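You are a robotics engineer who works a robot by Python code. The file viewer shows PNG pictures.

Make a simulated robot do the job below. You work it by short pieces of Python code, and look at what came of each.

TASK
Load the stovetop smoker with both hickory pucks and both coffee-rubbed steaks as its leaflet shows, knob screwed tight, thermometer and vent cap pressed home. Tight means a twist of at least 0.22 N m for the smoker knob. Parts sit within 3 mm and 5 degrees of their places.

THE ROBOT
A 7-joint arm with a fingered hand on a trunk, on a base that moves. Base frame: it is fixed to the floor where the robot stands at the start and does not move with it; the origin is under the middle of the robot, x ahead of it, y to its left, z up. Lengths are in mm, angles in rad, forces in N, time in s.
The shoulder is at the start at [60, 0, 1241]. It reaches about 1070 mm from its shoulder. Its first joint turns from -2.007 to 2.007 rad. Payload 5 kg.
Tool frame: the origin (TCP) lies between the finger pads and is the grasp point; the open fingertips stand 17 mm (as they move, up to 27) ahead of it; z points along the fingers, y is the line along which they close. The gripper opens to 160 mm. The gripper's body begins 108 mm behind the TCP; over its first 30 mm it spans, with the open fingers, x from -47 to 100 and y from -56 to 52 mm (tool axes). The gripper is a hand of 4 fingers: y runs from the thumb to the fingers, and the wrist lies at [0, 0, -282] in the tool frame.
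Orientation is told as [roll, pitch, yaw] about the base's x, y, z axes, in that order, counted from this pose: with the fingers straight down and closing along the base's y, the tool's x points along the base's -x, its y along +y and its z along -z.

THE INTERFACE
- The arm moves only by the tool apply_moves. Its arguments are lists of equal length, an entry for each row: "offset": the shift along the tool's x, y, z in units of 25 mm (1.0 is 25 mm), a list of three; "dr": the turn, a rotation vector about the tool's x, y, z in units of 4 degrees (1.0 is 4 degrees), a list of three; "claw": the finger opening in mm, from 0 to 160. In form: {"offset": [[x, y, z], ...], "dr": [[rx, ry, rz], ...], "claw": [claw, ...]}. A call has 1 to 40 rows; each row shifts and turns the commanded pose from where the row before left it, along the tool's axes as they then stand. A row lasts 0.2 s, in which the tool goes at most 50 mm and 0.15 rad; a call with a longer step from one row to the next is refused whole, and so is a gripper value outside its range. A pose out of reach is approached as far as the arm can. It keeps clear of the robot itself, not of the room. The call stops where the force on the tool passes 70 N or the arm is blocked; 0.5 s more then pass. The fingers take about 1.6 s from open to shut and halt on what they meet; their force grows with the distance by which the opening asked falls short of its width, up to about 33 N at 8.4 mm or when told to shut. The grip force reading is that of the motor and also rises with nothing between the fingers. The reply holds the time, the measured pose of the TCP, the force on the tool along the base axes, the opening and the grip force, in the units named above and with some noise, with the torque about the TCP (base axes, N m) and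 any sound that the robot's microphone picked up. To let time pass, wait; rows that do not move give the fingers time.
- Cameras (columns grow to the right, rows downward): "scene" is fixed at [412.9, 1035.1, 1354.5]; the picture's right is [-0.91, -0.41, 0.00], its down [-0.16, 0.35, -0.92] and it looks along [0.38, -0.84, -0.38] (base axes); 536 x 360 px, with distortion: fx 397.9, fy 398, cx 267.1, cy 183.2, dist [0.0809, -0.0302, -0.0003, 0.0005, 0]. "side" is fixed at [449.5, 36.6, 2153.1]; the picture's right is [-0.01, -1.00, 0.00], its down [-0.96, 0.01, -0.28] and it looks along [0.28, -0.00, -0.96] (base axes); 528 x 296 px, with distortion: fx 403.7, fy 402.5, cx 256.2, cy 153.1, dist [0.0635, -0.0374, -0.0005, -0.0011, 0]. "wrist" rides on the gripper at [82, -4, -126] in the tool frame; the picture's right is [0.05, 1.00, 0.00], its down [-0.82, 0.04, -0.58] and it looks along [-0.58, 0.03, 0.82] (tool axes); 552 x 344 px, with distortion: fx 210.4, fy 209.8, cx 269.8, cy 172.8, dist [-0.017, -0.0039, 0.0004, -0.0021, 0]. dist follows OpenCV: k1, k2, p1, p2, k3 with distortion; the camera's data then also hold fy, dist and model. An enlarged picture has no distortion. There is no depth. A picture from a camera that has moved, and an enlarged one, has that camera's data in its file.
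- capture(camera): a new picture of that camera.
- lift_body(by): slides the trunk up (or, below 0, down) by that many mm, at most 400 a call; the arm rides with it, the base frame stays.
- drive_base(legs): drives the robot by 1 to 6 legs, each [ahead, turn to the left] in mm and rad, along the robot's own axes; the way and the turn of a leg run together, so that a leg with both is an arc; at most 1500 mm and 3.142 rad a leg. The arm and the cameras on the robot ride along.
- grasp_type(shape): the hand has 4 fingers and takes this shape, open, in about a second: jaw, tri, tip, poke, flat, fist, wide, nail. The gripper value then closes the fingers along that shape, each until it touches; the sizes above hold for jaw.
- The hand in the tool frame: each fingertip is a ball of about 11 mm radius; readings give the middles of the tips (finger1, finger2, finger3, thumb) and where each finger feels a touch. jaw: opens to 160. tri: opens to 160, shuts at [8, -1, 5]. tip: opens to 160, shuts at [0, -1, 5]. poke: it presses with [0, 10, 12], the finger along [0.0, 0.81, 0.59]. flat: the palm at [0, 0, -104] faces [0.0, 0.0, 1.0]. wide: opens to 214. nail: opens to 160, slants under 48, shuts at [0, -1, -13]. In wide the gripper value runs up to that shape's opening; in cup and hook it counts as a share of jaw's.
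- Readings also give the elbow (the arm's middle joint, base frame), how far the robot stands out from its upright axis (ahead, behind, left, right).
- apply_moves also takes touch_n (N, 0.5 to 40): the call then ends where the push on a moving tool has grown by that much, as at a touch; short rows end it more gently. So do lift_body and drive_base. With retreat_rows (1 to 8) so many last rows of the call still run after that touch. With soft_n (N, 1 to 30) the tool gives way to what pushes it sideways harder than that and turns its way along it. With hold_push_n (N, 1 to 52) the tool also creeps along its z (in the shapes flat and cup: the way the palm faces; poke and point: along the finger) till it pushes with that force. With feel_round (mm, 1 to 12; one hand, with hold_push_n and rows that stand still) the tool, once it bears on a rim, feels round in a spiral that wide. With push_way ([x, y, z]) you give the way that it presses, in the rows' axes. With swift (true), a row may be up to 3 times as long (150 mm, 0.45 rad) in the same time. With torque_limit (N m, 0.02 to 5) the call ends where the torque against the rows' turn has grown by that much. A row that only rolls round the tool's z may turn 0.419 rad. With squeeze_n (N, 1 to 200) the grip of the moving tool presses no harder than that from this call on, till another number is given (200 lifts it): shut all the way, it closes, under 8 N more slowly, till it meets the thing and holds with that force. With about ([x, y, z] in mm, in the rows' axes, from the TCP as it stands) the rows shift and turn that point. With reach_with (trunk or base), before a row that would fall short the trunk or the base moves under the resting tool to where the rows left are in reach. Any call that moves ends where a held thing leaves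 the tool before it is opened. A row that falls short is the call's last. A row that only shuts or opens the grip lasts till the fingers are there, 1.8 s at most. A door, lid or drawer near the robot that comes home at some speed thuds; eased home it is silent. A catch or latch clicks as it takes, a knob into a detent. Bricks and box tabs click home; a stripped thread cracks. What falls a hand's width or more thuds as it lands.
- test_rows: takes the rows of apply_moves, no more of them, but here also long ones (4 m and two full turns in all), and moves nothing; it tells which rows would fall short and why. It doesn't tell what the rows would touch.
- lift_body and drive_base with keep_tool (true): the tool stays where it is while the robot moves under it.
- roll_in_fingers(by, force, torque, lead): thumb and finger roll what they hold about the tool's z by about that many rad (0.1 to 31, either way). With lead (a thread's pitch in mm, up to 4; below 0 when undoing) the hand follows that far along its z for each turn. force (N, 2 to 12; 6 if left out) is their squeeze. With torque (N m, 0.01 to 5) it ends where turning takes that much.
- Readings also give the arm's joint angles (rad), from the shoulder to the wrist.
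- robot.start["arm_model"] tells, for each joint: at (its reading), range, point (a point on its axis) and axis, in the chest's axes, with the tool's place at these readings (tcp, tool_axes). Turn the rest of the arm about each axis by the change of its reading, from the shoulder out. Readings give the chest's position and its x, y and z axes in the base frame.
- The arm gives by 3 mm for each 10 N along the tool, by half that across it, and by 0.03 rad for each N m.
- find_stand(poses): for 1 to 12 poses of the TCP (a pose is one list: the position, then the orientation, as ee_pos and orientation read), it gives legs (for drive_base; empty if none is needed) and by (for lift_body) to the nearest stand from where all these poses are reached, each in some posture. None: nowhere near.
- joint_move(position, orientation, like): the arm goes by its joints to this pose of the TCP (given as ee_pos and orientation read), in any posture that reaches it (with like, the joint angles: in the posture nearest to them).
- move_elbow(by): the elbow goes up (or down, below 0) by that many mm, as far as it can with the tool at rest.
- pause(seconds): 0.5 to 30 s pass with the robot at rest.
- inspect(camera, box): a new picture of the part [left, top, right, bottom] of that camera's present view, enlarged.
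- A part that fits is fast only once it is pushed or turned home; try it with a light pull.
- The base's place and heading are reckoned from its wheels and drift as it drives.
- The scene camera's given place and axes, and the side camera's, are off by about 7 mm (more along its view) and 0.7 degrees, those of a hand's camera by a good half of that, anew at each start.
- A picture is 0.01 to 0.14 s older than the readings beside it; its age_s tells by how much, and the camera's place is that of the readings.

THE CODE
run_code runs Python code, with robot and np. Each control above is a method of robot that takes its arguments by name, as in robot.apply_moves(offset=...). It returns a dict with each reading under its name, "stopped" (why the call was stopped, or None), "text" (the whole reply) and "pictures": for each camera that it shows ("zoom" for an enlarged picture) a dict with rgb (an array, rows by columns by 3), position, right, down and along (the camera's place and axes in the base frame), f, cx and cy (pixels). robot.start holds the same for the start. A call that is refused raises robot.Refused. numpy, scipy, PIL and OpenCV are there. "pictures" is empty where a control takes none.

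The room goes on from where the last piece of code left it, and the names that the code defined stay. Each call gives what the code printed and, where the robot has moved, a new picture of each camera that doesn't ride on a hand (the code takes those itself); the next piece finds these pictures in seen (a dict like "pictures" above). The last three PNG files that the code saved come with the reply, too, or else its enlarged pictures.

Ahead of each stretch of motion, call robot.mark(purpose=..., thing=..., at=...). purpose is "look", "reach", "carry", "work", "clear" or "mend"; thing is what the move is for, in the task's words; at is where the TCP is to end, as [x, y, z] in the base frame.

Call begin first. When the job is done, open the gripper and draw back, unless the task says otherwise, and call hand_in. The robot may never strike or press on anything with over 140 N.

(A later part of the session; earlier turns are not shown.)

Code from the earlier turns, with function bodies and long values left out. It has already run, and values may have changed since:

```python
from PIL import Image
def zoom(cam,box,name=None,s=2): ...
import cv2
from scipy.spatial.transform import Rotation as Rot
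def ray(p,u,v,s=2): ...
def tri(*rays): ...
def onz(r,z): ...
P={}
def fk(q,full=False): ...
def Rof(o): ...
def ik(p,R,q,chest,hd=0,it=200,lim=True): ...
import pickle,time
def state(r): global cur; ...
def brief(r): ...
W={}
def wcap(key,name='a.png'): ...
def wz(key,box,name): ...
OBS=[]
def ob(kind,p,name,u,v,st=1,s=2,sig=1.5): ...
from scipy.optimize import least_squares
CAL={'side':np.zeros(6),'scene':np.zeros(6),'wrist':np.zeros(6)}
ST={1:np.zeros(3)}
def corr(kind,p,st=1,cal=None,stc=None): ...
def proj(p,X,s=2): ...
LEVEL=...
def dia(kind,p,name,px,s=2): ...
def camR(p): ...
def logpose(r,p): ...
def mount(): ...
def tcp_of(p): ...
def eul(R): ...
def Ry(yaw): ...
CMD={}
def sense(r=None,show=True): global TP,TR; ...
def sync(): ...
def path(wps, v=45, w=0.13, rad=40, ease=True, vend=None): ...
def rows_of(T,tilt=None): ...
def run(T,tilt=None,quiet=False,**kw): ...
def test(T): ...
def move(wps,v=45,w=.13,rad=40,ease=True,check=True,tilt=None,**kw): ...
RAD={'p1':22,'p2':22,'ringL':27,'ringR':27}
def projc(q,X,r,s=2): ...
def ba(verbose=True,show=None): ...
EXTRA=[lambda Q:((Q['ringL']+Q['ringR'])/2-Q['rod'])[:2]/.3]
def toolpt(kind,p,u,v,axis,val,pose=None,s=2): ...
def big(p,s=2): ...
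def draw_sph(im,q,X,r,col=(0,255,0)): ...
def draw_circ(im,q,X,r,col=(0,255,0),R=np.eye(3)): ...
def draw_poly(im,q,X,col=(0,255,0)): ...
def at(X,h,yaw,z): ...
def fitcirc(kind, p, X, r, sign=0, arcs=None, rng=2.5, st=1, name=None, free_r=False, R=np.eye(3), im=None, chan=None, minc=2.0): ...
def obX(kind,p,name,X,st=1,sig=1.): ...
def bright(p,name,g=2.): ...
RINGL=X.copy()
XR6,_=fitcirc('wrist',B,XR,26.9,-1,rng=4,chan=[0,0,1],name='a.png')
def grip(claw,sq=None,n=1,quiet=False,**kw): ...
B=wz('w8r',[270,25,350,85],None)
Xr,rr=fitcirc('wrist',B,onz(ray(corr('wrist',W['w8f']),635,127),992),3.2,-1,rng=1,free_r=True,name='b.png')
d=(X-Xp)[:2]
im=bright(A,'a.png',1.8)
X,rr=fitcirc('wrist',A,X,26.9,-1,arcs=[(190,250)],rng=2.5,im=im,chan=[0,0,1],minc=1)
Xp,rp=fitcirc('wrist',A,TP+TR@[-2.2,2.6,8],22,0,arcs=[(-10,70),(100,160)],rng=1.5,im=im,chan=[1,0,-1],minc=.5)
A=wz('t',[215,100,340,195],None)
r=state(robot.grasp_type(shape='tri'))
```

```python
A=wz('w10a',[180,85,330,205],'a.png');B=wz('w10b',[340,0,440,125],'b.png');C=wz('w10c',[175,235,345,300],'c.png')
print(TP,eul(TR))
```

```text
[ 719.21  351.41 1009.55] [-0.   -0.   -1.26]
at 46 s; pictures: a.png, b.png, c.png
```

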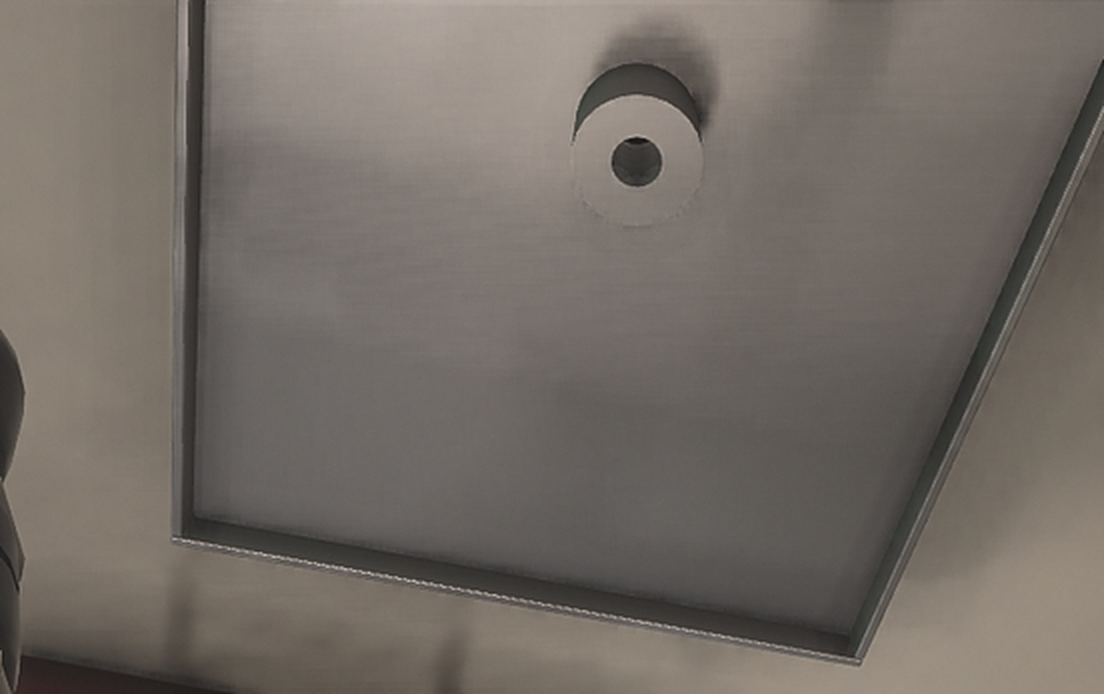

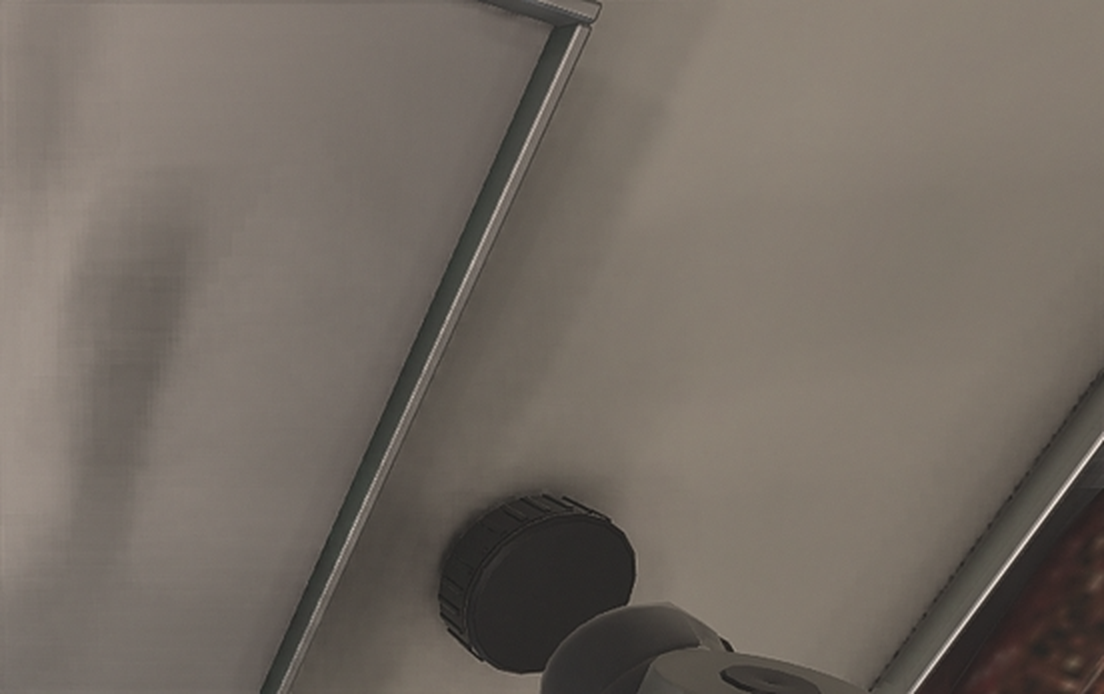

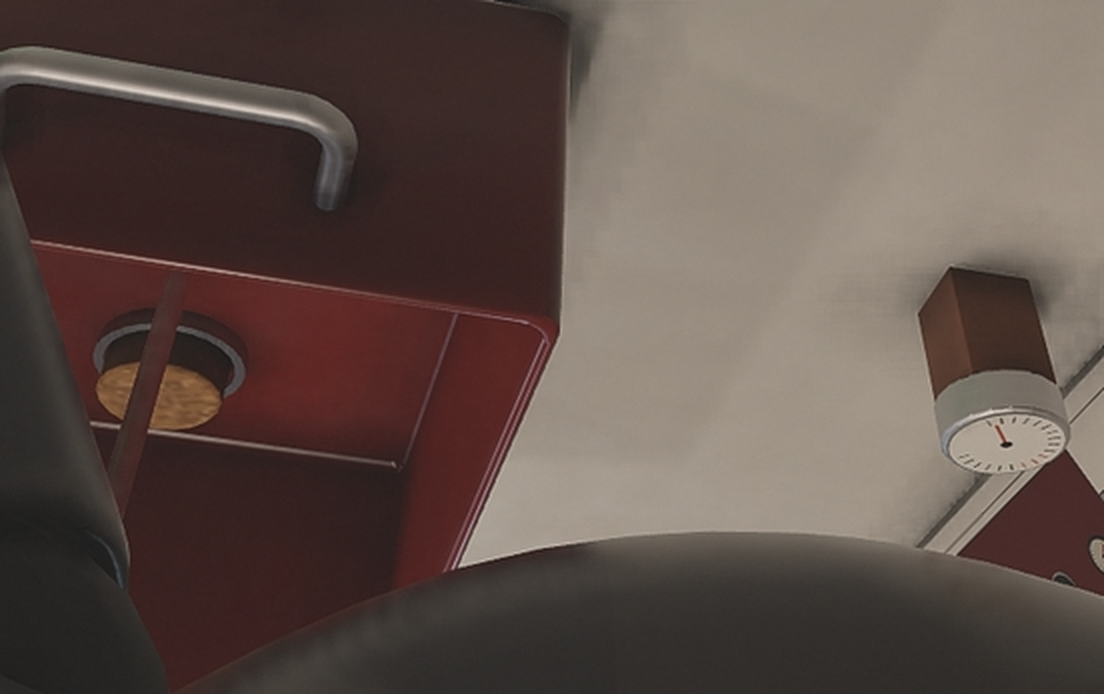

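```python
ob('wrist',A,'thub',636.5,162);ob('wrist',A,'tNR',172,541);ob('wrist',A,'tFR',861,665);ob('wrist',B,'tFL',601,8,sig=4);ob('wrist',B,'knob',553,593,sig=4)
ob('wrist',C,'thermo',1005.5,443.5);ob('wrist',C,'blockNL',950,267);ob('wrist',C,'bFL',553,330,sig=4)
ob('wrist',W['w6b'],'rod',487.5,599.5)
_q=corr('wrist',W['w6b']);obX('wrist',W['w6b'],'ringR',XR6);obX('wrist',W['w6'],'ringL',RINGL)
# anchors: camera-frame point of the held puck's centre (fixed by its known size)
q=corr('wrist',W['h1']);tp_,tr_=tcp_of(W['h1']);Xa=tp_+tr_@np.array([-2.15,2.8,8.5]);ANCH=camR(q).T@(Xa-q['position'])
def ba(show=None,verbose=True):
    names=sorted({o['name'] for o in OBS});sts=[s for s in ST if s!=1]
    vk=lambda o:tuple(np.round(o['p']['position'],1))
    views=sorted({vk(o) for o in OBS if o['kind']=='wrist'});vi={v:i for i,v in enumerate(views)}
    for n in names:
        if n not in P:
            rs=[ray(corr(o['kind'],o['p'],o['st']),o['u'],o['v'],o['s']) for o in OBS if o['name']==n]
            P[n]=tri(*rs)[0] if len(rs)>1 else onz(rs[0],885)
    ni={n:i for i,n in enumerate(names)};si={s:i for i,s in enumerate(sts)}
    n0=18+3*len(sts);n1=n0+6*len(views)
    x0=np.r_[CAL['side'],CAL['scene'],CAL['wrist'],np.ravel([ST[s] for s in sts]),np.zeros(6*len(views)),np.ravel([P[n] for n in names])]
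    kinds=np.array([['side','scene','wrist'].index(o['kind']) for o in OBS]);Rc=np.array([camR(o['p']) for o in OBS]);O=np.array([o['p']['position'] for o in OBS],float)
    V=np.array([vi[vk(o)] if o['kind']=='wrist' else -1 for o in OBS]);SI=np.array([si.get(o['st'],-1) if o['kind']=='wrist' else -1 for o in OBS]);NI=np.array([ni[o['name']] for o in OBS])
    dd=np.array([Rc[i].T@ray(o['p'],o['u'],o['v'],o['s'])[1] for i,o in enumerate(OBS)]);xy=dd[:,:2]/dd[:,2:]
    wt=np.array([o['p']['f']*o['s']/np.hypot(o['sig'],o['p']['f']*o['s']*0.0006) for o in OBS]);rad=np.array([RAD.get(o['name'],0) for o in OBS]);mt,M=mount()
    def res(x):
        c=x[:18].reshape(3,6)[kinds];vp=np.vstack([x[n0:n1].reshape(-1,6),np.zeros(6)])[V];sp=np.vstack([x[18:n0].reshape(-1,3),np.zeros(3)])[SI];PP=x[n1:].reshape(-1,3)
        o=O+np.einsum('nij,nj->ni',Rc,c[:,:3])+vp[:,:3];R=Rot.from_rotvec(vp[:,3:]/1000).as_matrix()@Rc@Rot.from_rotvec(c[:,3:]/1000).as_matrix()
        Rz=Rot.from_rotvec(np.c_[0*sp[:,:2],sp[:,2]/1000]).as_matrix();C0=np.array([700,0,0.]);o=np.einsum('nij,nj->ni',Rz,o-C0)+C0+np.c_[sp[:,:2],0*sp[:,0]];R=Rz@R
        X=PP[NI]-o;a=R[:,:,2];D=(X*a).sum(1);X=X-a*[1,1,0]*(rad**2/D)[:,None];Y=np.einsum('nji,nj->ni',R,X)
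        out=[((Y[:,:2]/Y[:,2:]-xy)*wt[:,None]).ravel(),x[:12]/np.tile([6,6,9,10,10,10],2),x[12:18]/[3,3,4,5,5,5],(x[18:n0].reshape(-1,3)/[5,5,10]).ravel(),(x[n0:n1].reshape(-1,6)/[.9,.9,.9,1.5,1.5,1.5]).ravel()]
        Q=dict(zip(names,PP))
        for g in LEVEL: z=np.array([Q[n][2] for n in g]);out.append((z-z.mean())/.3)
        for f in EXTRA: out.append(f(Q))
        an=mt+M@(x[12:15]+Rot.from_rotvec(x[15:18]/1000).apply(ANCH));out.append(np.r_[an[:2]/.6,(an[2]-8.5)/.5])
        out.append((x[n1:]-x0[n1:])/300)
        return np.concatenate(out)
    sol=least_squares(res,x0,loss='soft_l1',f_scale=2,max_nfev=30);x=sol.x
    CAL.update(side=x[:6],scene=x[6:12],wrist=x[12:18]);ST.update({s:x[18+3*i:21+3*i] for i,s in enumerate(sts)});P.update(dict(zip(names,x[n1:].reshape(-1,3))))
    sd=np.sqrt(np.diag(np.linalg.inv(sol.jac.T@sol.jac)));SD=dict(zip(names,sd[n1:].reshape(-1,3)))
    if verbose:
        print(CAL,ST,'rms',np.sqrt(np.mean(sol.fun**2)).round(2));print('sd cal',sd[12:18]);print('view rms',np.sqrt((x[n0:n1].reshape(-1,6)**2).mean(0)))
        for n in (show or names): print(n,P[n].round(1),SD[n].round(1))
        for i,o in enumerate(OBS):
            e=sol.fun[2*i:2*i+2]
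            if np.abs(e).max()>2.5: print('big',o['kind'],o['name'],e)
OLD=dict(CAL);t=time.time();ba();print(time.time()-t)
for a,b in [('tFL','tFR'),('tNL','tNR'),('tFL','tNL'),('tFR','tNR'),('rFL','rFR'),('rNL','rNR'),('rFL','rNL'),('ringL','ringR'),('bFL','bFR'),('bNL','bNR')]:
    d=P[b]-P[a];print(a,b,np.linalg.norm(d).round(1),np.degrees(np.arctan2(d[1],d[0])).round(2))
```

```text
{'side': array([ 1.33,  5.34, -4.44, -4.56, -9.65, -4.13]), 'scene': array([ 6.06,  5.6 , -4.23,  0.42, -7.1 , -8.17]), 'wrist': array([-1.16,  0.54, -0.75,  1.85,  0.23,  1.63])} {1: array([0., 0., 0.])} rms 0.38
sd cal [0.58 0.7  0.57 1.76 1.71 1.87]
view rms [0.53 0.85 0.5  0.58 0.61 0.36]
bFL [781.6 142.  953.7] [1.  1.1 1. ]
bFR [ 808.4 -122.1  953.6] [1.3 1.5 1.1]
bNL [586.3 122.7 953.5] [0.9 1.1 1. ]
bNR [ 612.7 -142.8  953.6] [1.4 1.9 1.1]
blockNL [948.   71.4 856.7] [0.8 0.8 1.1]
cap [581.4 509.  879.9] [1.5 1.9 2. ]
floorFR [ 801.6 -117.5  863.4] [1.6 2.1 2.2]
knob [857.3 404.7 880.1] [1.6 1.2 2. ]
l1 [1131.3 -489.2  866.7] [2.1 2.3 1.7]
l2 [ 874.9 -406.1  866.7] [1.4 1.7 1.7]
l3 [ 936.6 -216.8  866.7] [1.3 1.3 1.7]
lbrass [1115.  -379.2  875.5] [2.  2.2 2.2]
lhub [1034.5 -353.4  887.4] [1.7 1.7 1.9]
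lvent [ 953.3 -326.8  883.3] [1.5 1.6 1.9]
p1 [877.3 240.5 873. ] [0.8 0.8 1.1]
p2 [918.1 -49.2 873.1] [0.8 0.9 1.1]
rFL [ 832.  -230.6  885.8] [1.3 1.2 2.1]
rFR [ 850.8 -479.3  885.8] [1.6 2.  2. ]
rNL [ 653.3 -243.3  885.8] [1.4 1.6 2.1]
rNR [ 672.4 -492.5  885.8] [1.6 2.2 2. ]
rhub [ 752.3 -361.9  915.5] [1.2 1.6 2. ]
ringL [690.3  70.6 867.7] [0.7 0.8 1.1]
ringR [704.2 -69.2 867.5] [0.7 0.8 1.1]
rod [697.3   0.5 992.9] [0.6 0.8 0.8]
tFL [792.5 489.2 889.6] [1.1 1.1 1. ]
tFR [825.7 237.7 889.6] [0.7 0.8 1. ]
tNL [610.4 464.4 889.6] [1.2 1.4 1. ]
tNR [643.5 213.5 889.5] [0.8 1.  1. ]
thermo [964.2  58.3 908.8] [0.8 0.8 1. ]
thub [717.9 351.  901.4] [0.8 0.9 1.2]
2.0511245727539062
tFL tFR 253.6 -82.46
tNL tNR 253.0 -82.48
tFL tNL 183.8 -172.25
tFR tNR 183.8 -172.45
rFL rFR 249.4 -85.67
rNL rNR 249.9 -85.61
rFL rNL 179.2 -175.93
ringL ringR 140.5 -84.33
bFL bFR 265.4 -84.21
bNL bNR 266.8 -84.31
at 46 s; pictures: none, as the robot has not moved
```

```python
YS=np.radians(-84.3);yp=np.radians(-122.9);yg=yp+np.radians(1.9)
HT=np.array([11,1.5]);tg=at(P['thub'],HT,yg,935)
r=move([(np.r_[tg[:2],965],yg+.15,70),(tg,yg,54)],v=25,rad=15)
A=wz('w11',[215,75,335,175],None)
X,rr=fitcirc('wrist',A,P['thub'],4.8,1,rng=3,free_r=True,name='a.png');print(TR.T@(X-TP));wcap('w11f','b.png')
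```

```text
t 48.2 pos [711.8, 342.8, 933.9] ori [-0.001, 0.002, -2.114] F [0.6, 0.2, -0.2] T [-0.01, 0.0, 0.0] w 57.5 ff 0.5 stop None
 q [-0.48, 0.609, 0.0, 2.002, -0.157, 0.614, 1.065] tips [[30.1, 37.9, 6.0], [0.5, 37.1, 6.3], [-30.7, 124.9, -15.2], [0.2, -43.4, 3.8]] chest [274.6, 24.8, 1241.7]
  {"joints allow a turn about the tool's z of": [3.491, -4.712]}
cam-tcp [712.1 344.3 933.7] [   -1.    -1. -2115.] minus cmd [ 1.1  2.  -1.3] [-0.  1. -3.]
fit [719.21 350.95 901.45] r 5.0 n 120 mad 0.0
[ 9.42  2.68 32.27]
at 48 s; pictures: scene, side, a.png, b.png
```

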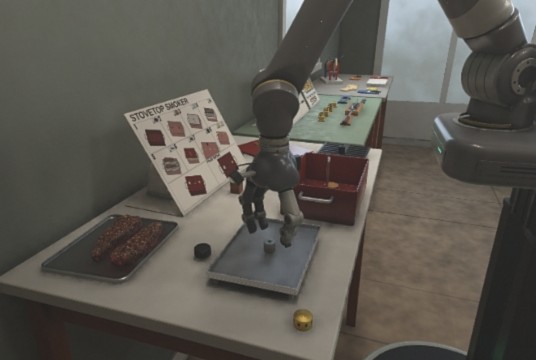

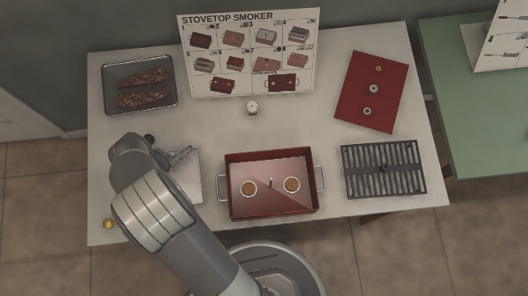

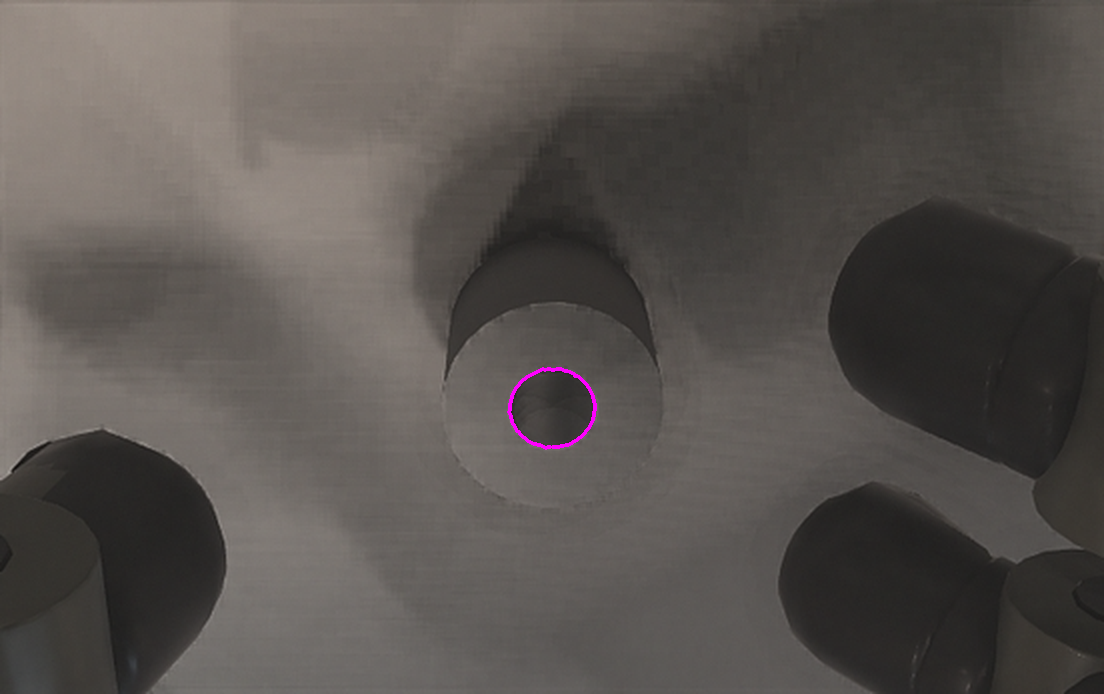

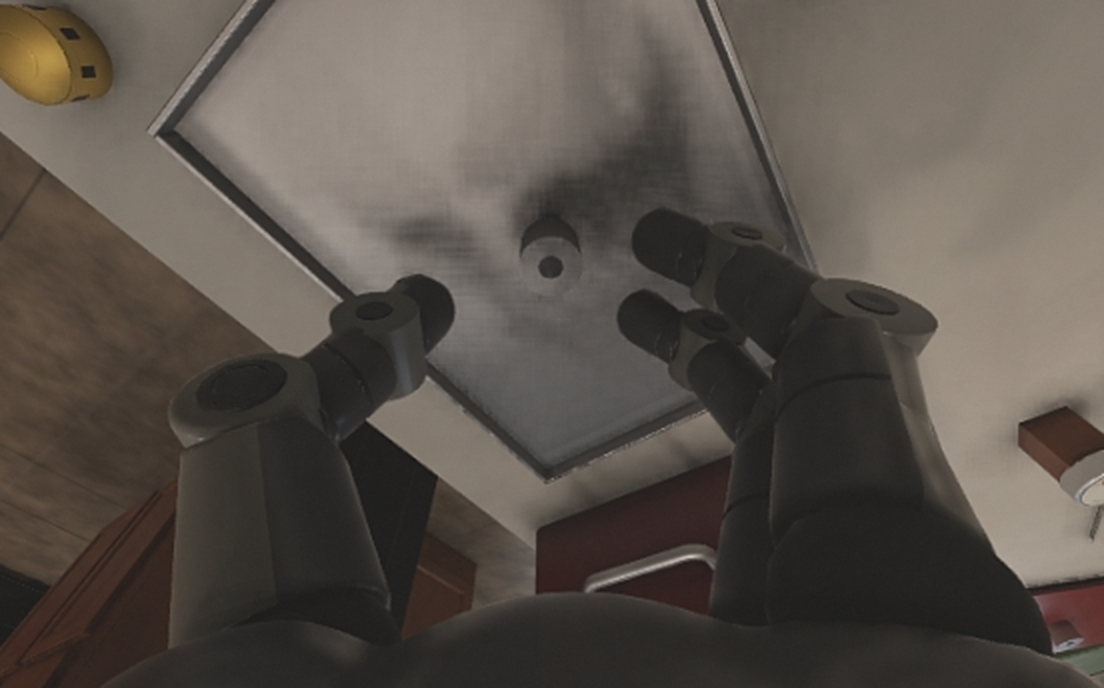

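```python
q=corr('wrist',A);obX('wrist',A,'thub',X)
for z in (879,881,883): print(z,np.linalg.norm((onz(ray(q,548,237),z)-X)[:2]).round(1))
B=wz('w11b',[0,0,110,85],'b.png')
h=TR.T@(X-TP);d=TR@np.r_[h[:2]-[11,.5],0]
r=move([(np.r_[CMD['p'][:2]+d[:2],905.3],None,44)],v=15)
r=grip(0,25,n=6)
A=wz('h3',[215,100,340,195],None);bright(A,'a.png',1.3);zoom('scene',[230,200,310,265],'c.png')
```

```text
879 13.0
881 13.7
883 14.4
t 49.5 pos [712.6, 339.9, 905.0] ori [-0.001, 0.002, -2.114] F [0.6, -0.2, 0.9] T [0.01, 0.02, -0.01] w 43.8 ff 0.1 stop None
 q [-0.475, 0.674, 0.0, 1.998, -0.138, 0.545, 1.077] tips [[29.7, 32.2, 7.2], [-0.2, 32.0, 6.3], [-30.1, 121.7, -12.6], [0.2, -34.5, 4.2]] chest [274.7, 24.9, 1241.7]
  {"joints allow a turn about the tool's z of": [3.316, -4.712]}
cam-tcp [712.1 340.8 904.2] [   -2.    -1. -2112.] minus cmd [ 0.1  0.9 -1.1] [ 0.  2. -1.]
t 52.9 pos [712.6, 340.1, 905.4] ori [-0.001, 0.002, -2.112] F [-0.5, 0.5, 0.3] T [-0.03, 0.0, 0.0] w 11.9 ff 18.0 stop None
 q [-0.476, 0.672, -0.002, 1.998, -0.138, 0.546, 1.079] tips [[30.2, 7.3, 5.4], [-0.1, 19.0, 6.6], [-30.1, 100.2, 3.8], [0.1, -19.1, 3.0]] chest [274.8, 25.0, 1241.7]
  {'mean force': [0.01, 0.01, 0.11], 'touch': [[22.9, 5.3, 4.7], [3.9, 12.4, 5.8], None, [5.9, -10.6, 2.5]], "joints allow a turn about the tool's z of": [3.316, -4.712]}
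cam-tcp [712.1 340.9 904.6] [   -0.    -1. -2112.] minus cmd [ 0.1  1.1 -0.7] [-1.  1. -0.]
at 53 s; pictures: scene, side, b.png, a.png, c.png
```

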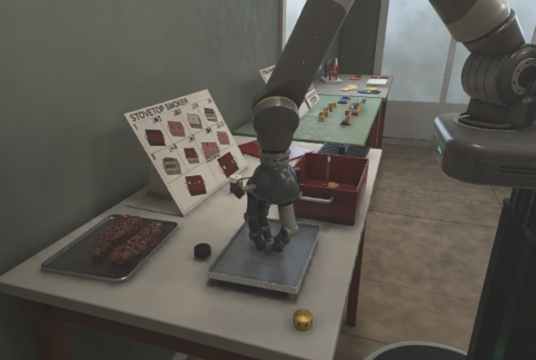

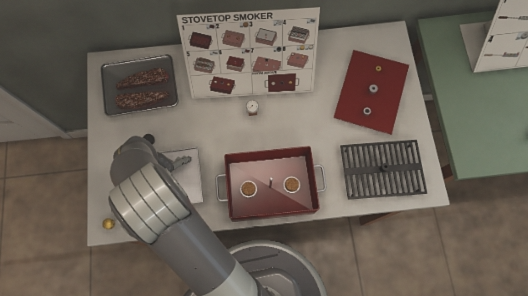

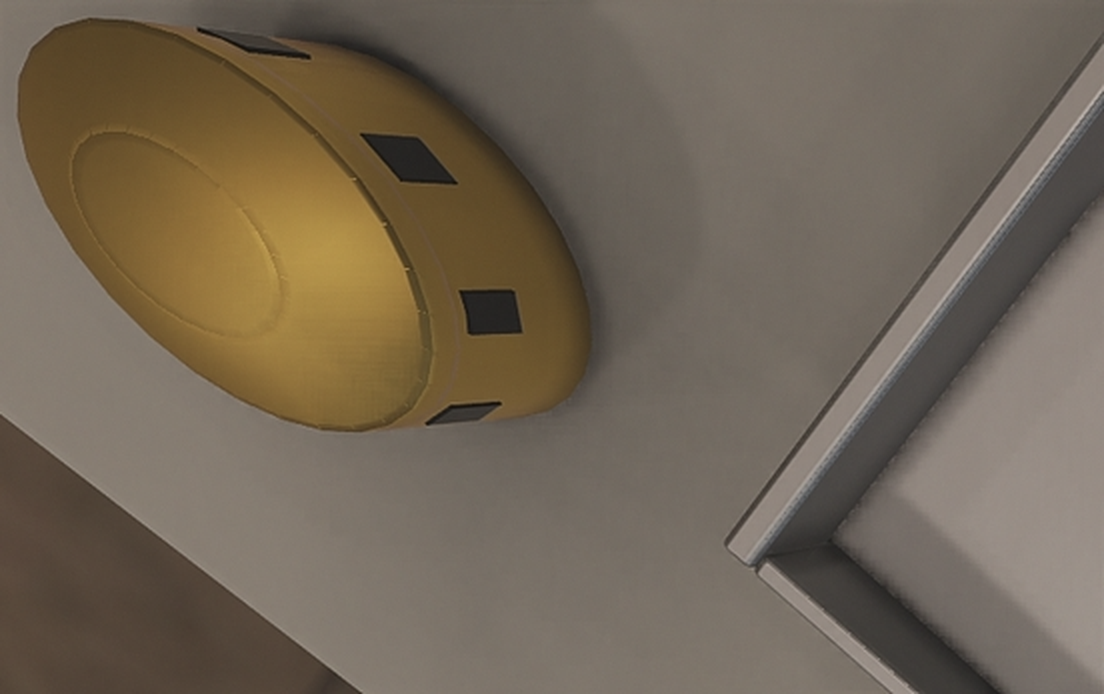

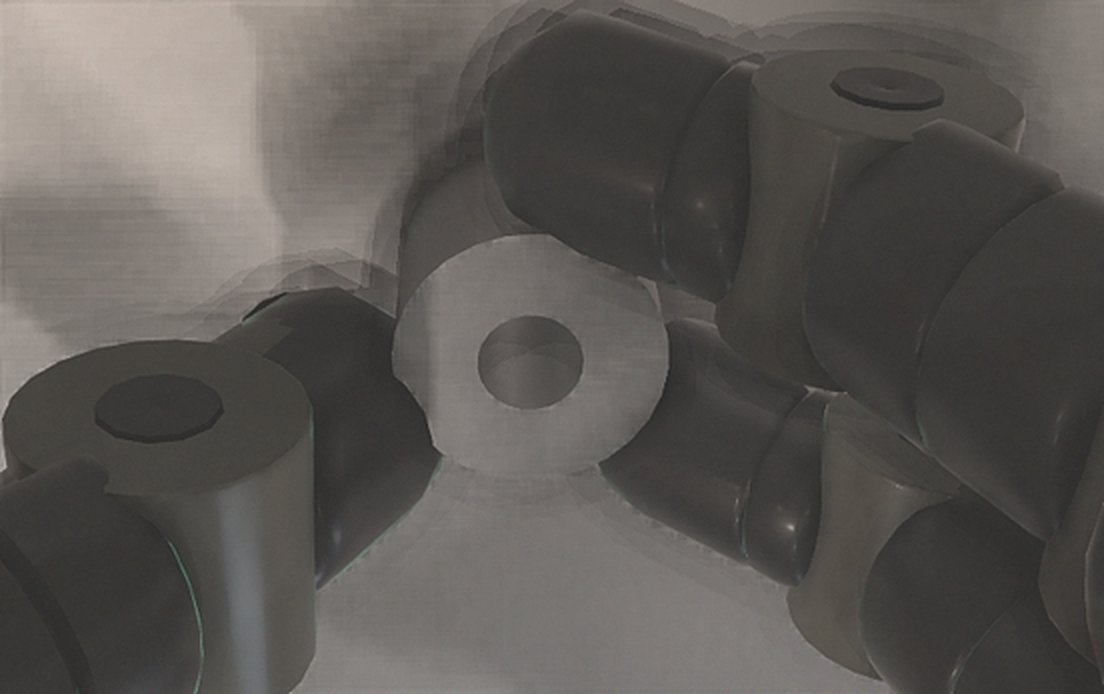

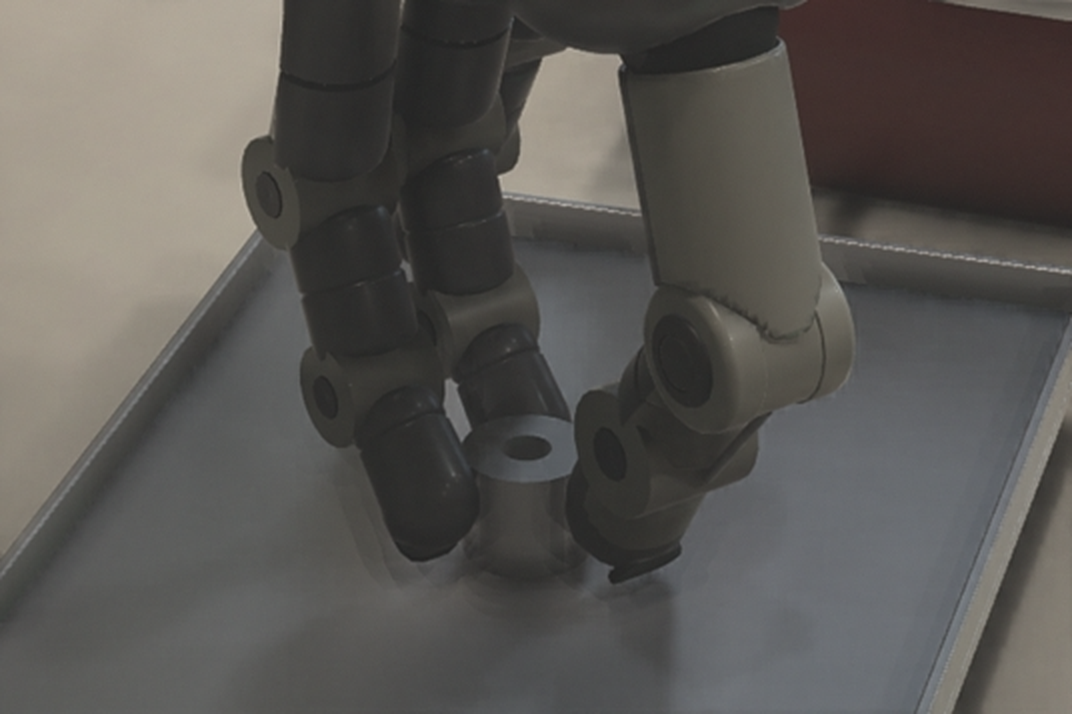

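```python
ob('wrist',B,'cap',180,234,sig=5);ob('wrist',B,'tNL',724,545,sig=5)
Xh,rr=fitcirc('wrist',A,TP+TR@[11,.5,3],5,1,rng=2,free_r=True);hT=TR.T@(Xh-TP);print(hT)
wcap('tr0',None);pose0=(TP.copy(),TR.copy())
robot.mark(purpose='carry',thing='drip tray',at=[691,-9,910])
r=move([(CMD['p']+[0,0,40],None,None)],v=15)
r=state(robot.pause(seconds=.5));print(r['mean force'],r['torque'],r['finger_force'],r['fingertips'])
wcap('tr1',None)
def blend(a,b,name):
    g=lambda p:cv2.cvtColor(p['rgb'],cv2.COLOR_RGB2GRAY)
    x=np.dstack([g(a),g(b),g(b)]);x=np.clip(x*1.5,0,255).astype(np.uint8);big(dict(rgb=x)).save(name)
blend(W['tr0'],W['tr1'],'a.png');zoom('scene',[190,170,340,300],'b.png')
```

```text
fit [718.92 349.5  901.63] r 5.07 n 120 mad 0.0
[10.88  1.45  3.  ]
t 55.0 pos [711.4, 340.4, 944.5] ori [-0.001, 0.0, -2.112] F [0.1, -0.5, -2.5] T [0.0, 0.01, -0.01] w 11.4 ff 24.8 stop None
 q [-0.459, 0.585, 0.019, 2.009, -0.185, 0.637, 1.073] tips [[30.3, 6.2, 5.8], [-0.1, 19.0, 6.6], [-30.8, 95.0, 5.3], [-0.3, -17.4, 3.1]] chest [274.8, 25.0, 1241.4]
  {'touch': [[23.1, 5.6, 4.6], [3.7, 11.6, 6.4], None, [6.3, -10.5, 2.8]], "joints allow a turn about the tool's z of": [3.491, -4.712]}
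cam-tcp [711.3 340.6 945.5] [   -0.    -2. -2113.] minus cmd [-0.8  0.7  0.2] [-1.  1. -1.]
[0.36, -0.26, -2.87] [0.02, 0.02, -0.01] 25.3 [[30.3, 6.2, 5.8], [-0.1, 19.0, 6.6], [-30.8, 95.0, 5.3], [-0.3, -17.4, 3.1]]
at 56 s; pictures: scene, side, a.png, b.png
```

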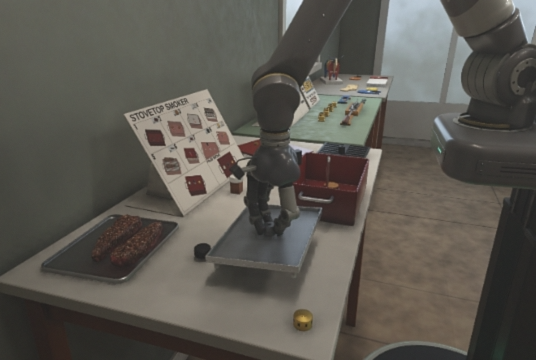

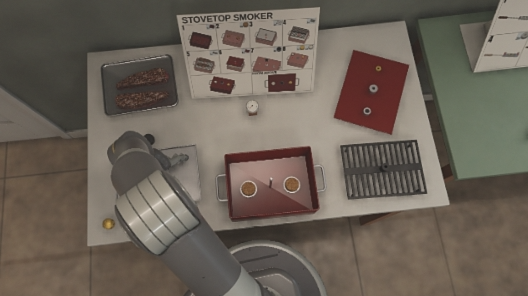

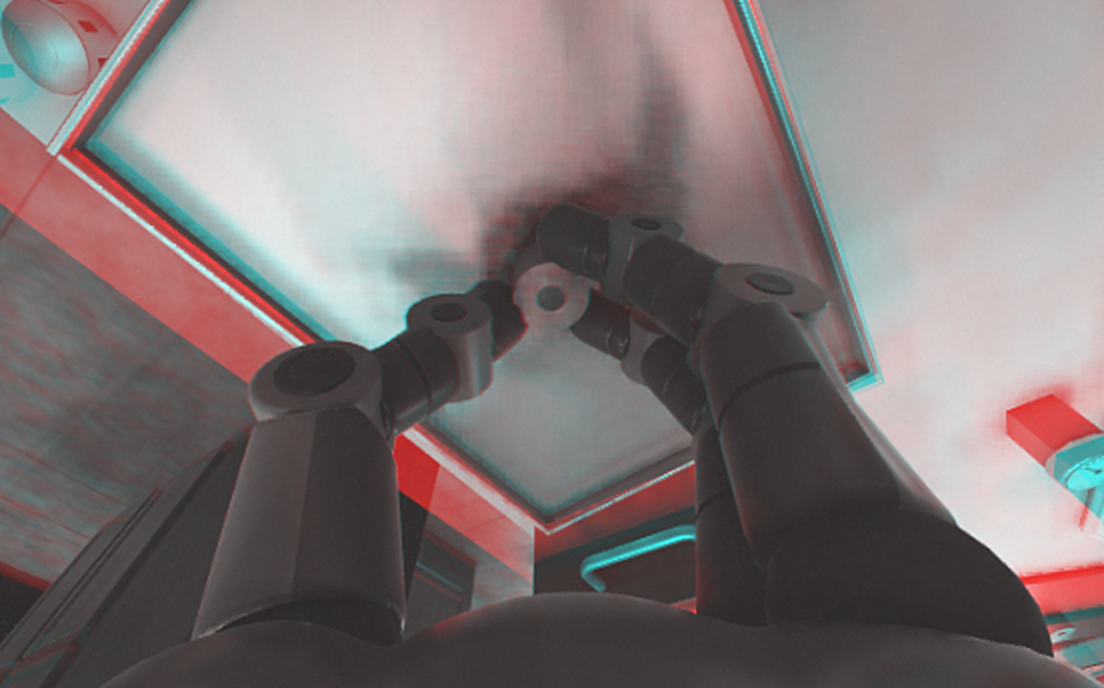

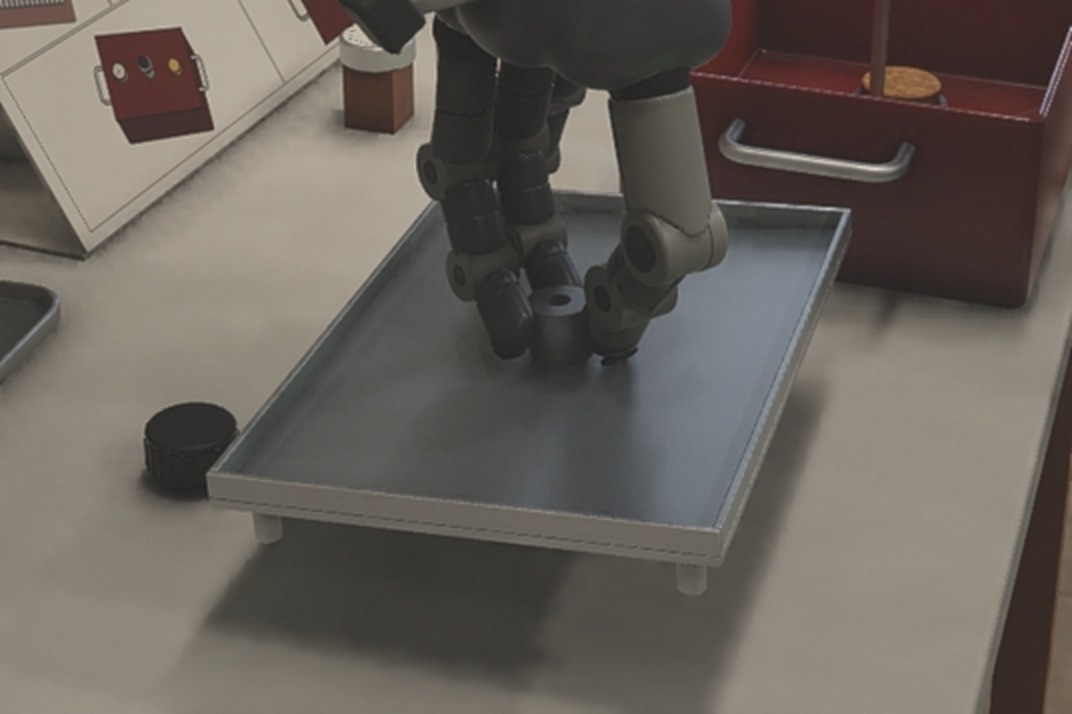

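```python
def multi(cam,boxes,name,g=1.3):
    ps=[zoom(cam,b,None) for b in boxes];w,h=ps[0]['rgb'].shape[1],ps[0]['rgb'].shape[0]
    im=Image.new('RGB',(2*w,h*((len(ps)+1)//2)))
    for i,p in enumerate(ps): im.paste(Image.fromarray(np.clip(p['rgb']*g,0,255).astype(np.uint8)),((i%2)*w,(i//2)*h))
    im.save(name);return ps
def mray(kind,ps,u,v,st=1):
    w,h=ps[0]['rgb'].shape[1],ps[0]['rgb'].shape[0];i=int(u//w)+2*int(v//h);return ps[i],u%w,v%h
def box(u,v,w=46,h=28): return [max(0,u-w),max(0,v-h),u+w,v+h]
M1=multi('wrist',[box(40,76),box(272,258),box(436,188),box(275,150)],'a.png')
S2=zoom('scene',[190,170,340,300],None)
```

```text
at 56 s; pictures: a.png
```

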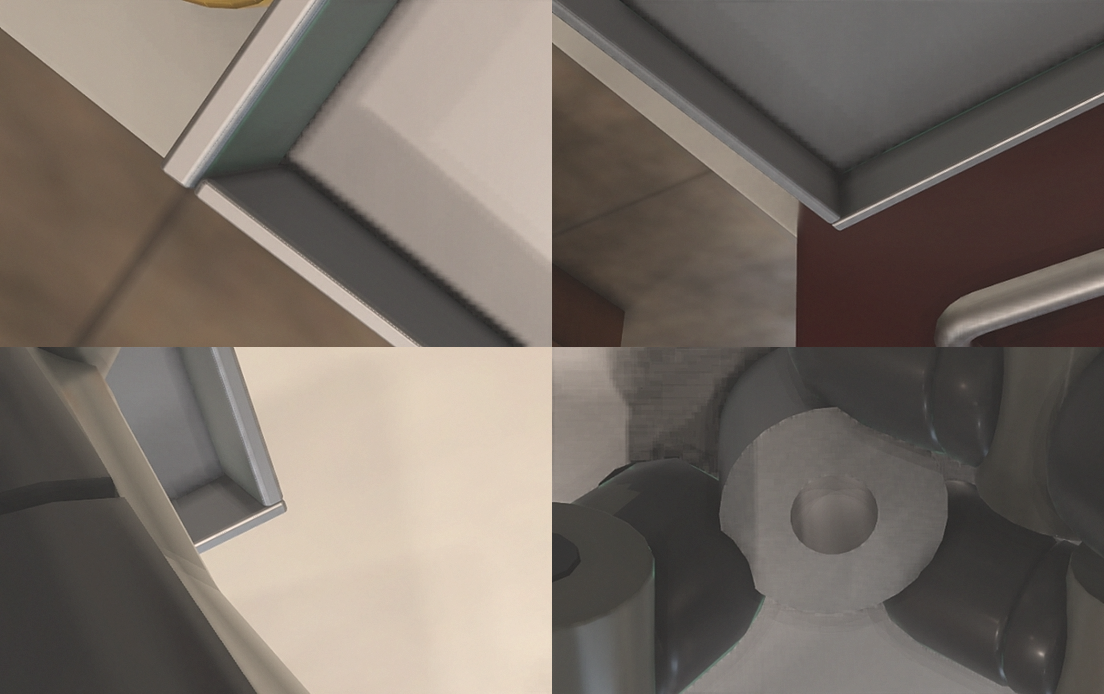

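```python
def model(names,org,yaw):
    Rm=Rot.from_euler('z',yaw).as_matrix();return {n:Rm.T@(P[n]-P[org]) for n in names}
MT=model(['tFL','tFR','tNL','tNR','thub'],'thub',np.radians(-82.4));print(MT)
a_,b_=126.7,91.9
MT={'tFL':np.array([-a_,b_,-11.8]),'tFR':np.array([a_,b_,-11.8]),'tNL':np.array([-a_,-b_,-11.8]),'tNR':np.array([a_,-b_,-11.8]),'thub':np.zeros(3)}
def fitpose(Mo,obs,X0,yaw0,st=1):
    qs=[(corr(k,p,st),u,v,s,n,w) for k,p,u,v,s,n,w in obs]
    def res(x):
        R=Rot.from_rotvec([x[3],x[4],0]).as_matrix()@Rot.from_euler('z',x[5]).as_matrix();out=[]
        for q,u,v,s,n,w in qs:
            X=x[:3]+R@Mo[n];out+=list((proj(q,X,s)-[u,v])/s/q['f']*np.linalg.norm(X-q['position'])*w)
        return out
    s=least_squares(res,np.r_[X0,0,0,yaw0]);x=s.x
    print('pos',x[:3].round(2),'tilt x,y deg',np.degrees(x[3:5]).round(2),'yaw',np.degrees(x[5]).round(2),'res',s.fun.round(1))
    return x[:3],Rot.from_rotvec([x[3],x[4],0]).as_matrix()@Rot.from_euler('z',x[5]).as_matrix()
def mo(ps,lst,kind='wrist',w=1): return [(kind,*mray(kind,ps,u,v),1,n,w) for n,u,v in lst]
ow=mo(M1,[('tNL',163,168),('tNR',841,231),('tFR',287,513),('thub',834,514)])
os_=[('scene',S2,u,v,2,n,1) for n,u,v in [('tFL',207,473),('tNL',724,529),('tNR',851,209),('thub',560,300)]]
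Xo,Ro=fitpose(MT,ow,TP,YS);fitpose(MT,os_,TP,YS);print(TR.T@(Xo-TP))
```

```text
{'tFL': array([-127.11,   92.15,  -11.83]), 'tFR': array([126.53,  91.88, -11.83]), 'tNL': array([-126.64,  -91.6 ,  -11.89]), 'tNR': array([126.38, -91.97, -11.93]), 'thub': array([0., 0., 0.])}
pos [719.93 349.9  944.48] tilt x,y deg [-0.34  3.96] yaw -81.91 res [ 0.   0.1 -0.5  0.   0.2 -0.2  0.3  0.1]
pos [716.81 355.7  945.61] tilt x,y deg [0.05 4.16] yaw -81.48 res [ 0.  -0.   0.  -0.   0.  -0.  -0.   0.1]
[12.46  2.62  1.04]
at 56 s; pictures: none, as the robot has not moved
```

```python
def Rz(a): return Rot.from_euler('z',a).as_matrix()
def split(R):
    e=eul(R)[2];yaw=e+2*np.pi*np.round((CMD['yaw']-e)/2/np.pi)
    return yaw,Rot.from_matrix(Ry(yaw).T@R).as_rotvec()
def to_obj(Xo,Ro,Xt,Rt):
    Rd=Rt@Ro.T;p=CMD['p']+(np.array(Xt)-Rd@(Xo-TP))-TP;yaw,tilt=split(Rd@CMD['R']);return p,yaw,tilt
p,yaw,tilt=to_obj(Xo,Ro,np.r_[P['rod'][:2],1030],Rz(YS));print(p,np.degrees(yaw),np.degrees(tilt))
r=move([(np.r_[CMD['p'][:2],1045],None,None),(p+[0,0,15],yaw,None),(p,yaw,None)],v=32,rad=50,tilt=tilt)
wcap('tr2','a.png');S2=zoom('scene',[265,100,385,230],'b.png');Z2=zoom('side',[205,130,340,230],'c.png')
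```

```text
[ 689.01   -9.22 1030.16] -123.32092274141284 [-3.22  2.33  0.07]
t 59.1 pos [689.1, -8.2, 1029.7] ori [0.056, 0.038, -2.16] F [-0.5, 0.0, -4.1] T [-0.04, -0.02, -0.04] w 11.3 ff 25.1 stop None
 q [0.099, 0.138, -0.246, 2.429, -0.063, 0.592, 0.223] tips [[30.3, 6.2, 5.8], [-0.1, 19.0, 6.6], [-30.8, 95.0, 5.3], [-0.3, -17.4, 3.1]] chest [274.6, 24.8, 1241.4]
  {'touch': [[22.8, 5.8, 4.5], [4.2, 12.0, 6.2], None, [6.3, -9.5, 3.9]], "joints allow a turn about the tool's z of": [4.887, -3.316]}
cam-tcp [ 689.    -8.  1030.1] [   57.    39. -2159.] minus cmd [-0.   1.3 -0.1] [-2.  0. -7.]
at 59 s; pictures: scene, side, a.png, b.png, c.png
```

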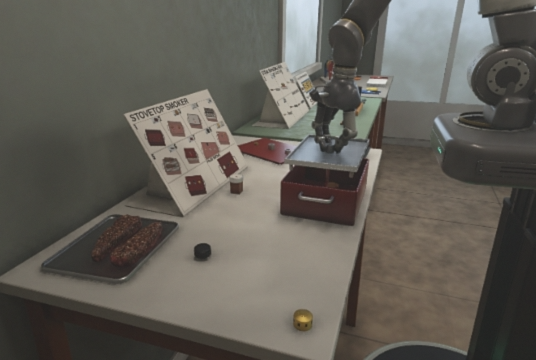

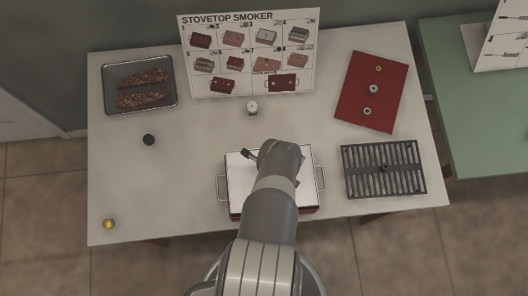

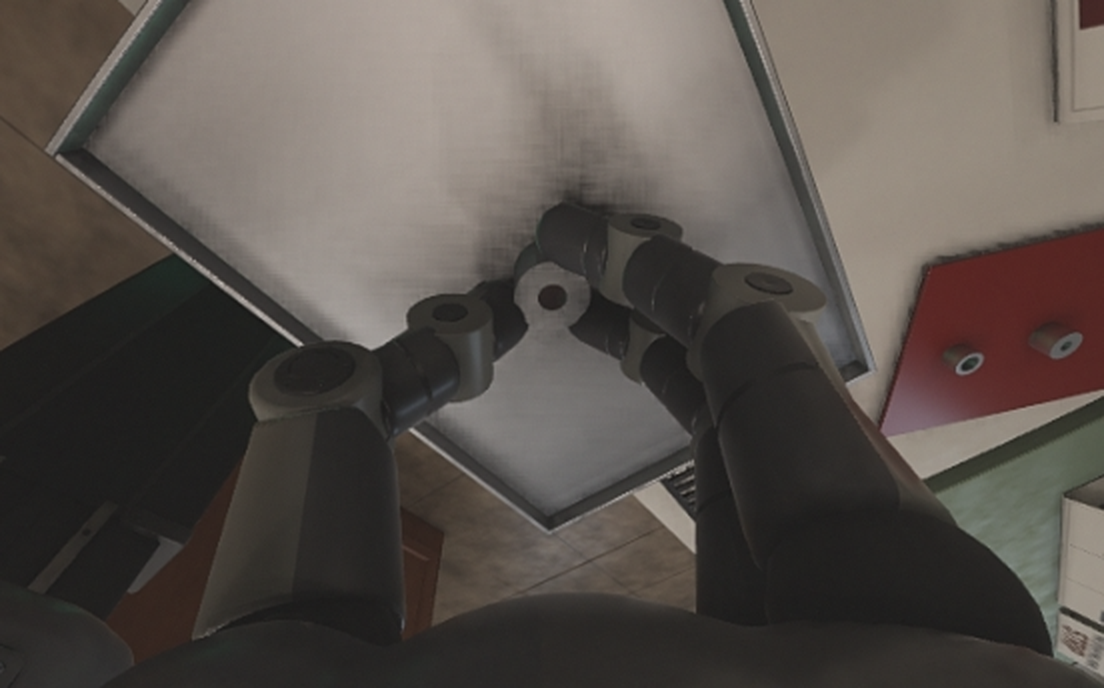

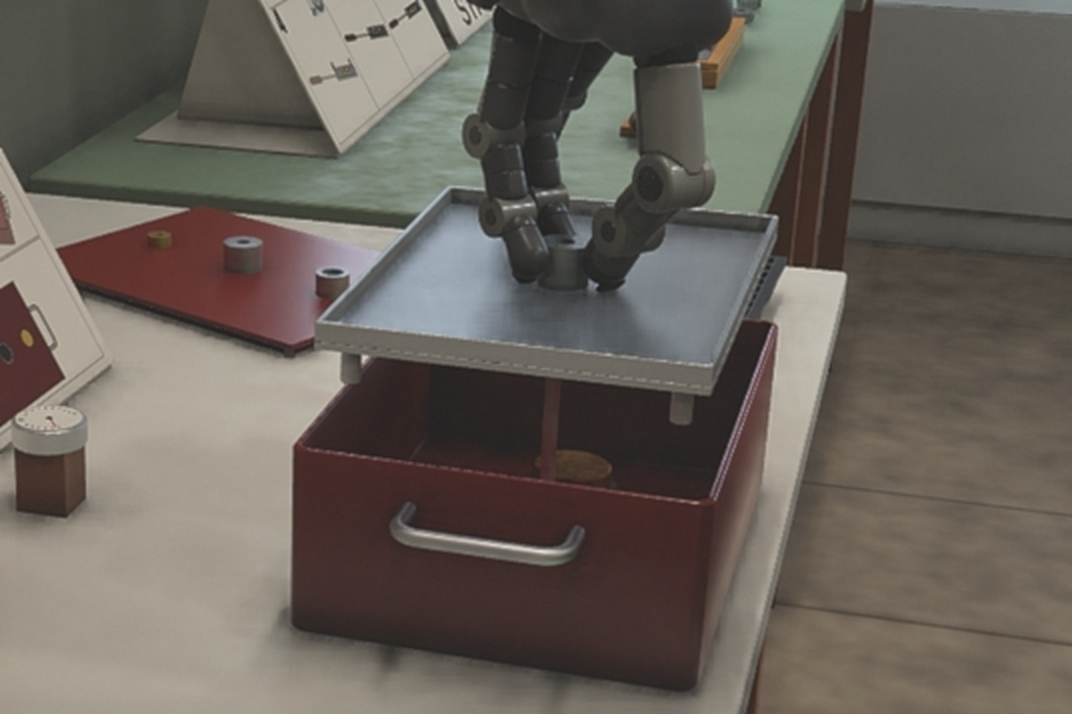

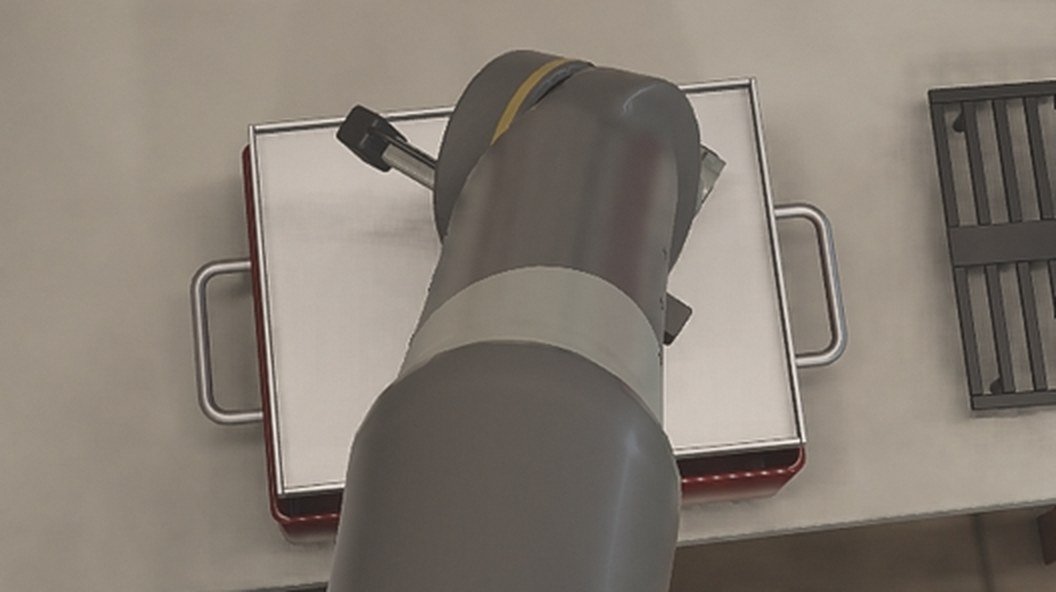

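```python
def fullpx(kind,X):
    return proj(corr(kind,seen[kind]),X,1)
def boxes(kind,Xs,w=30,h=18):
    return [[int(u-w),int(v-h),int(u+w),int(v+h)] for u,v in [fullpx(kind,X) for X in Xs]]
Xe=np.r_[P['rod'][:2],1030];cs=[Xe+Rz(YS)@MT[n] for n in('tFL','tFR','tNL','tNR')]
Ms=multi('side',boxes('side',cs),'a.png',1.1);Mc=multi('scene',boxes('scene',cs),'b.png',1.4)
M1=multi('wrist',[box(40,76),box(272,258),box(436,188),box(275,150)],'c.png')
print(Ms[0]['rgb'].shape,Mc[0]['rgb'].shape,Ms[0]['f'],Mc[0]['f'])
```

```text
(296, 528, 3) (357, 536, 3) 3309.8 3562.1
at 59 s; pictures: a.png, b.png, c.png
```

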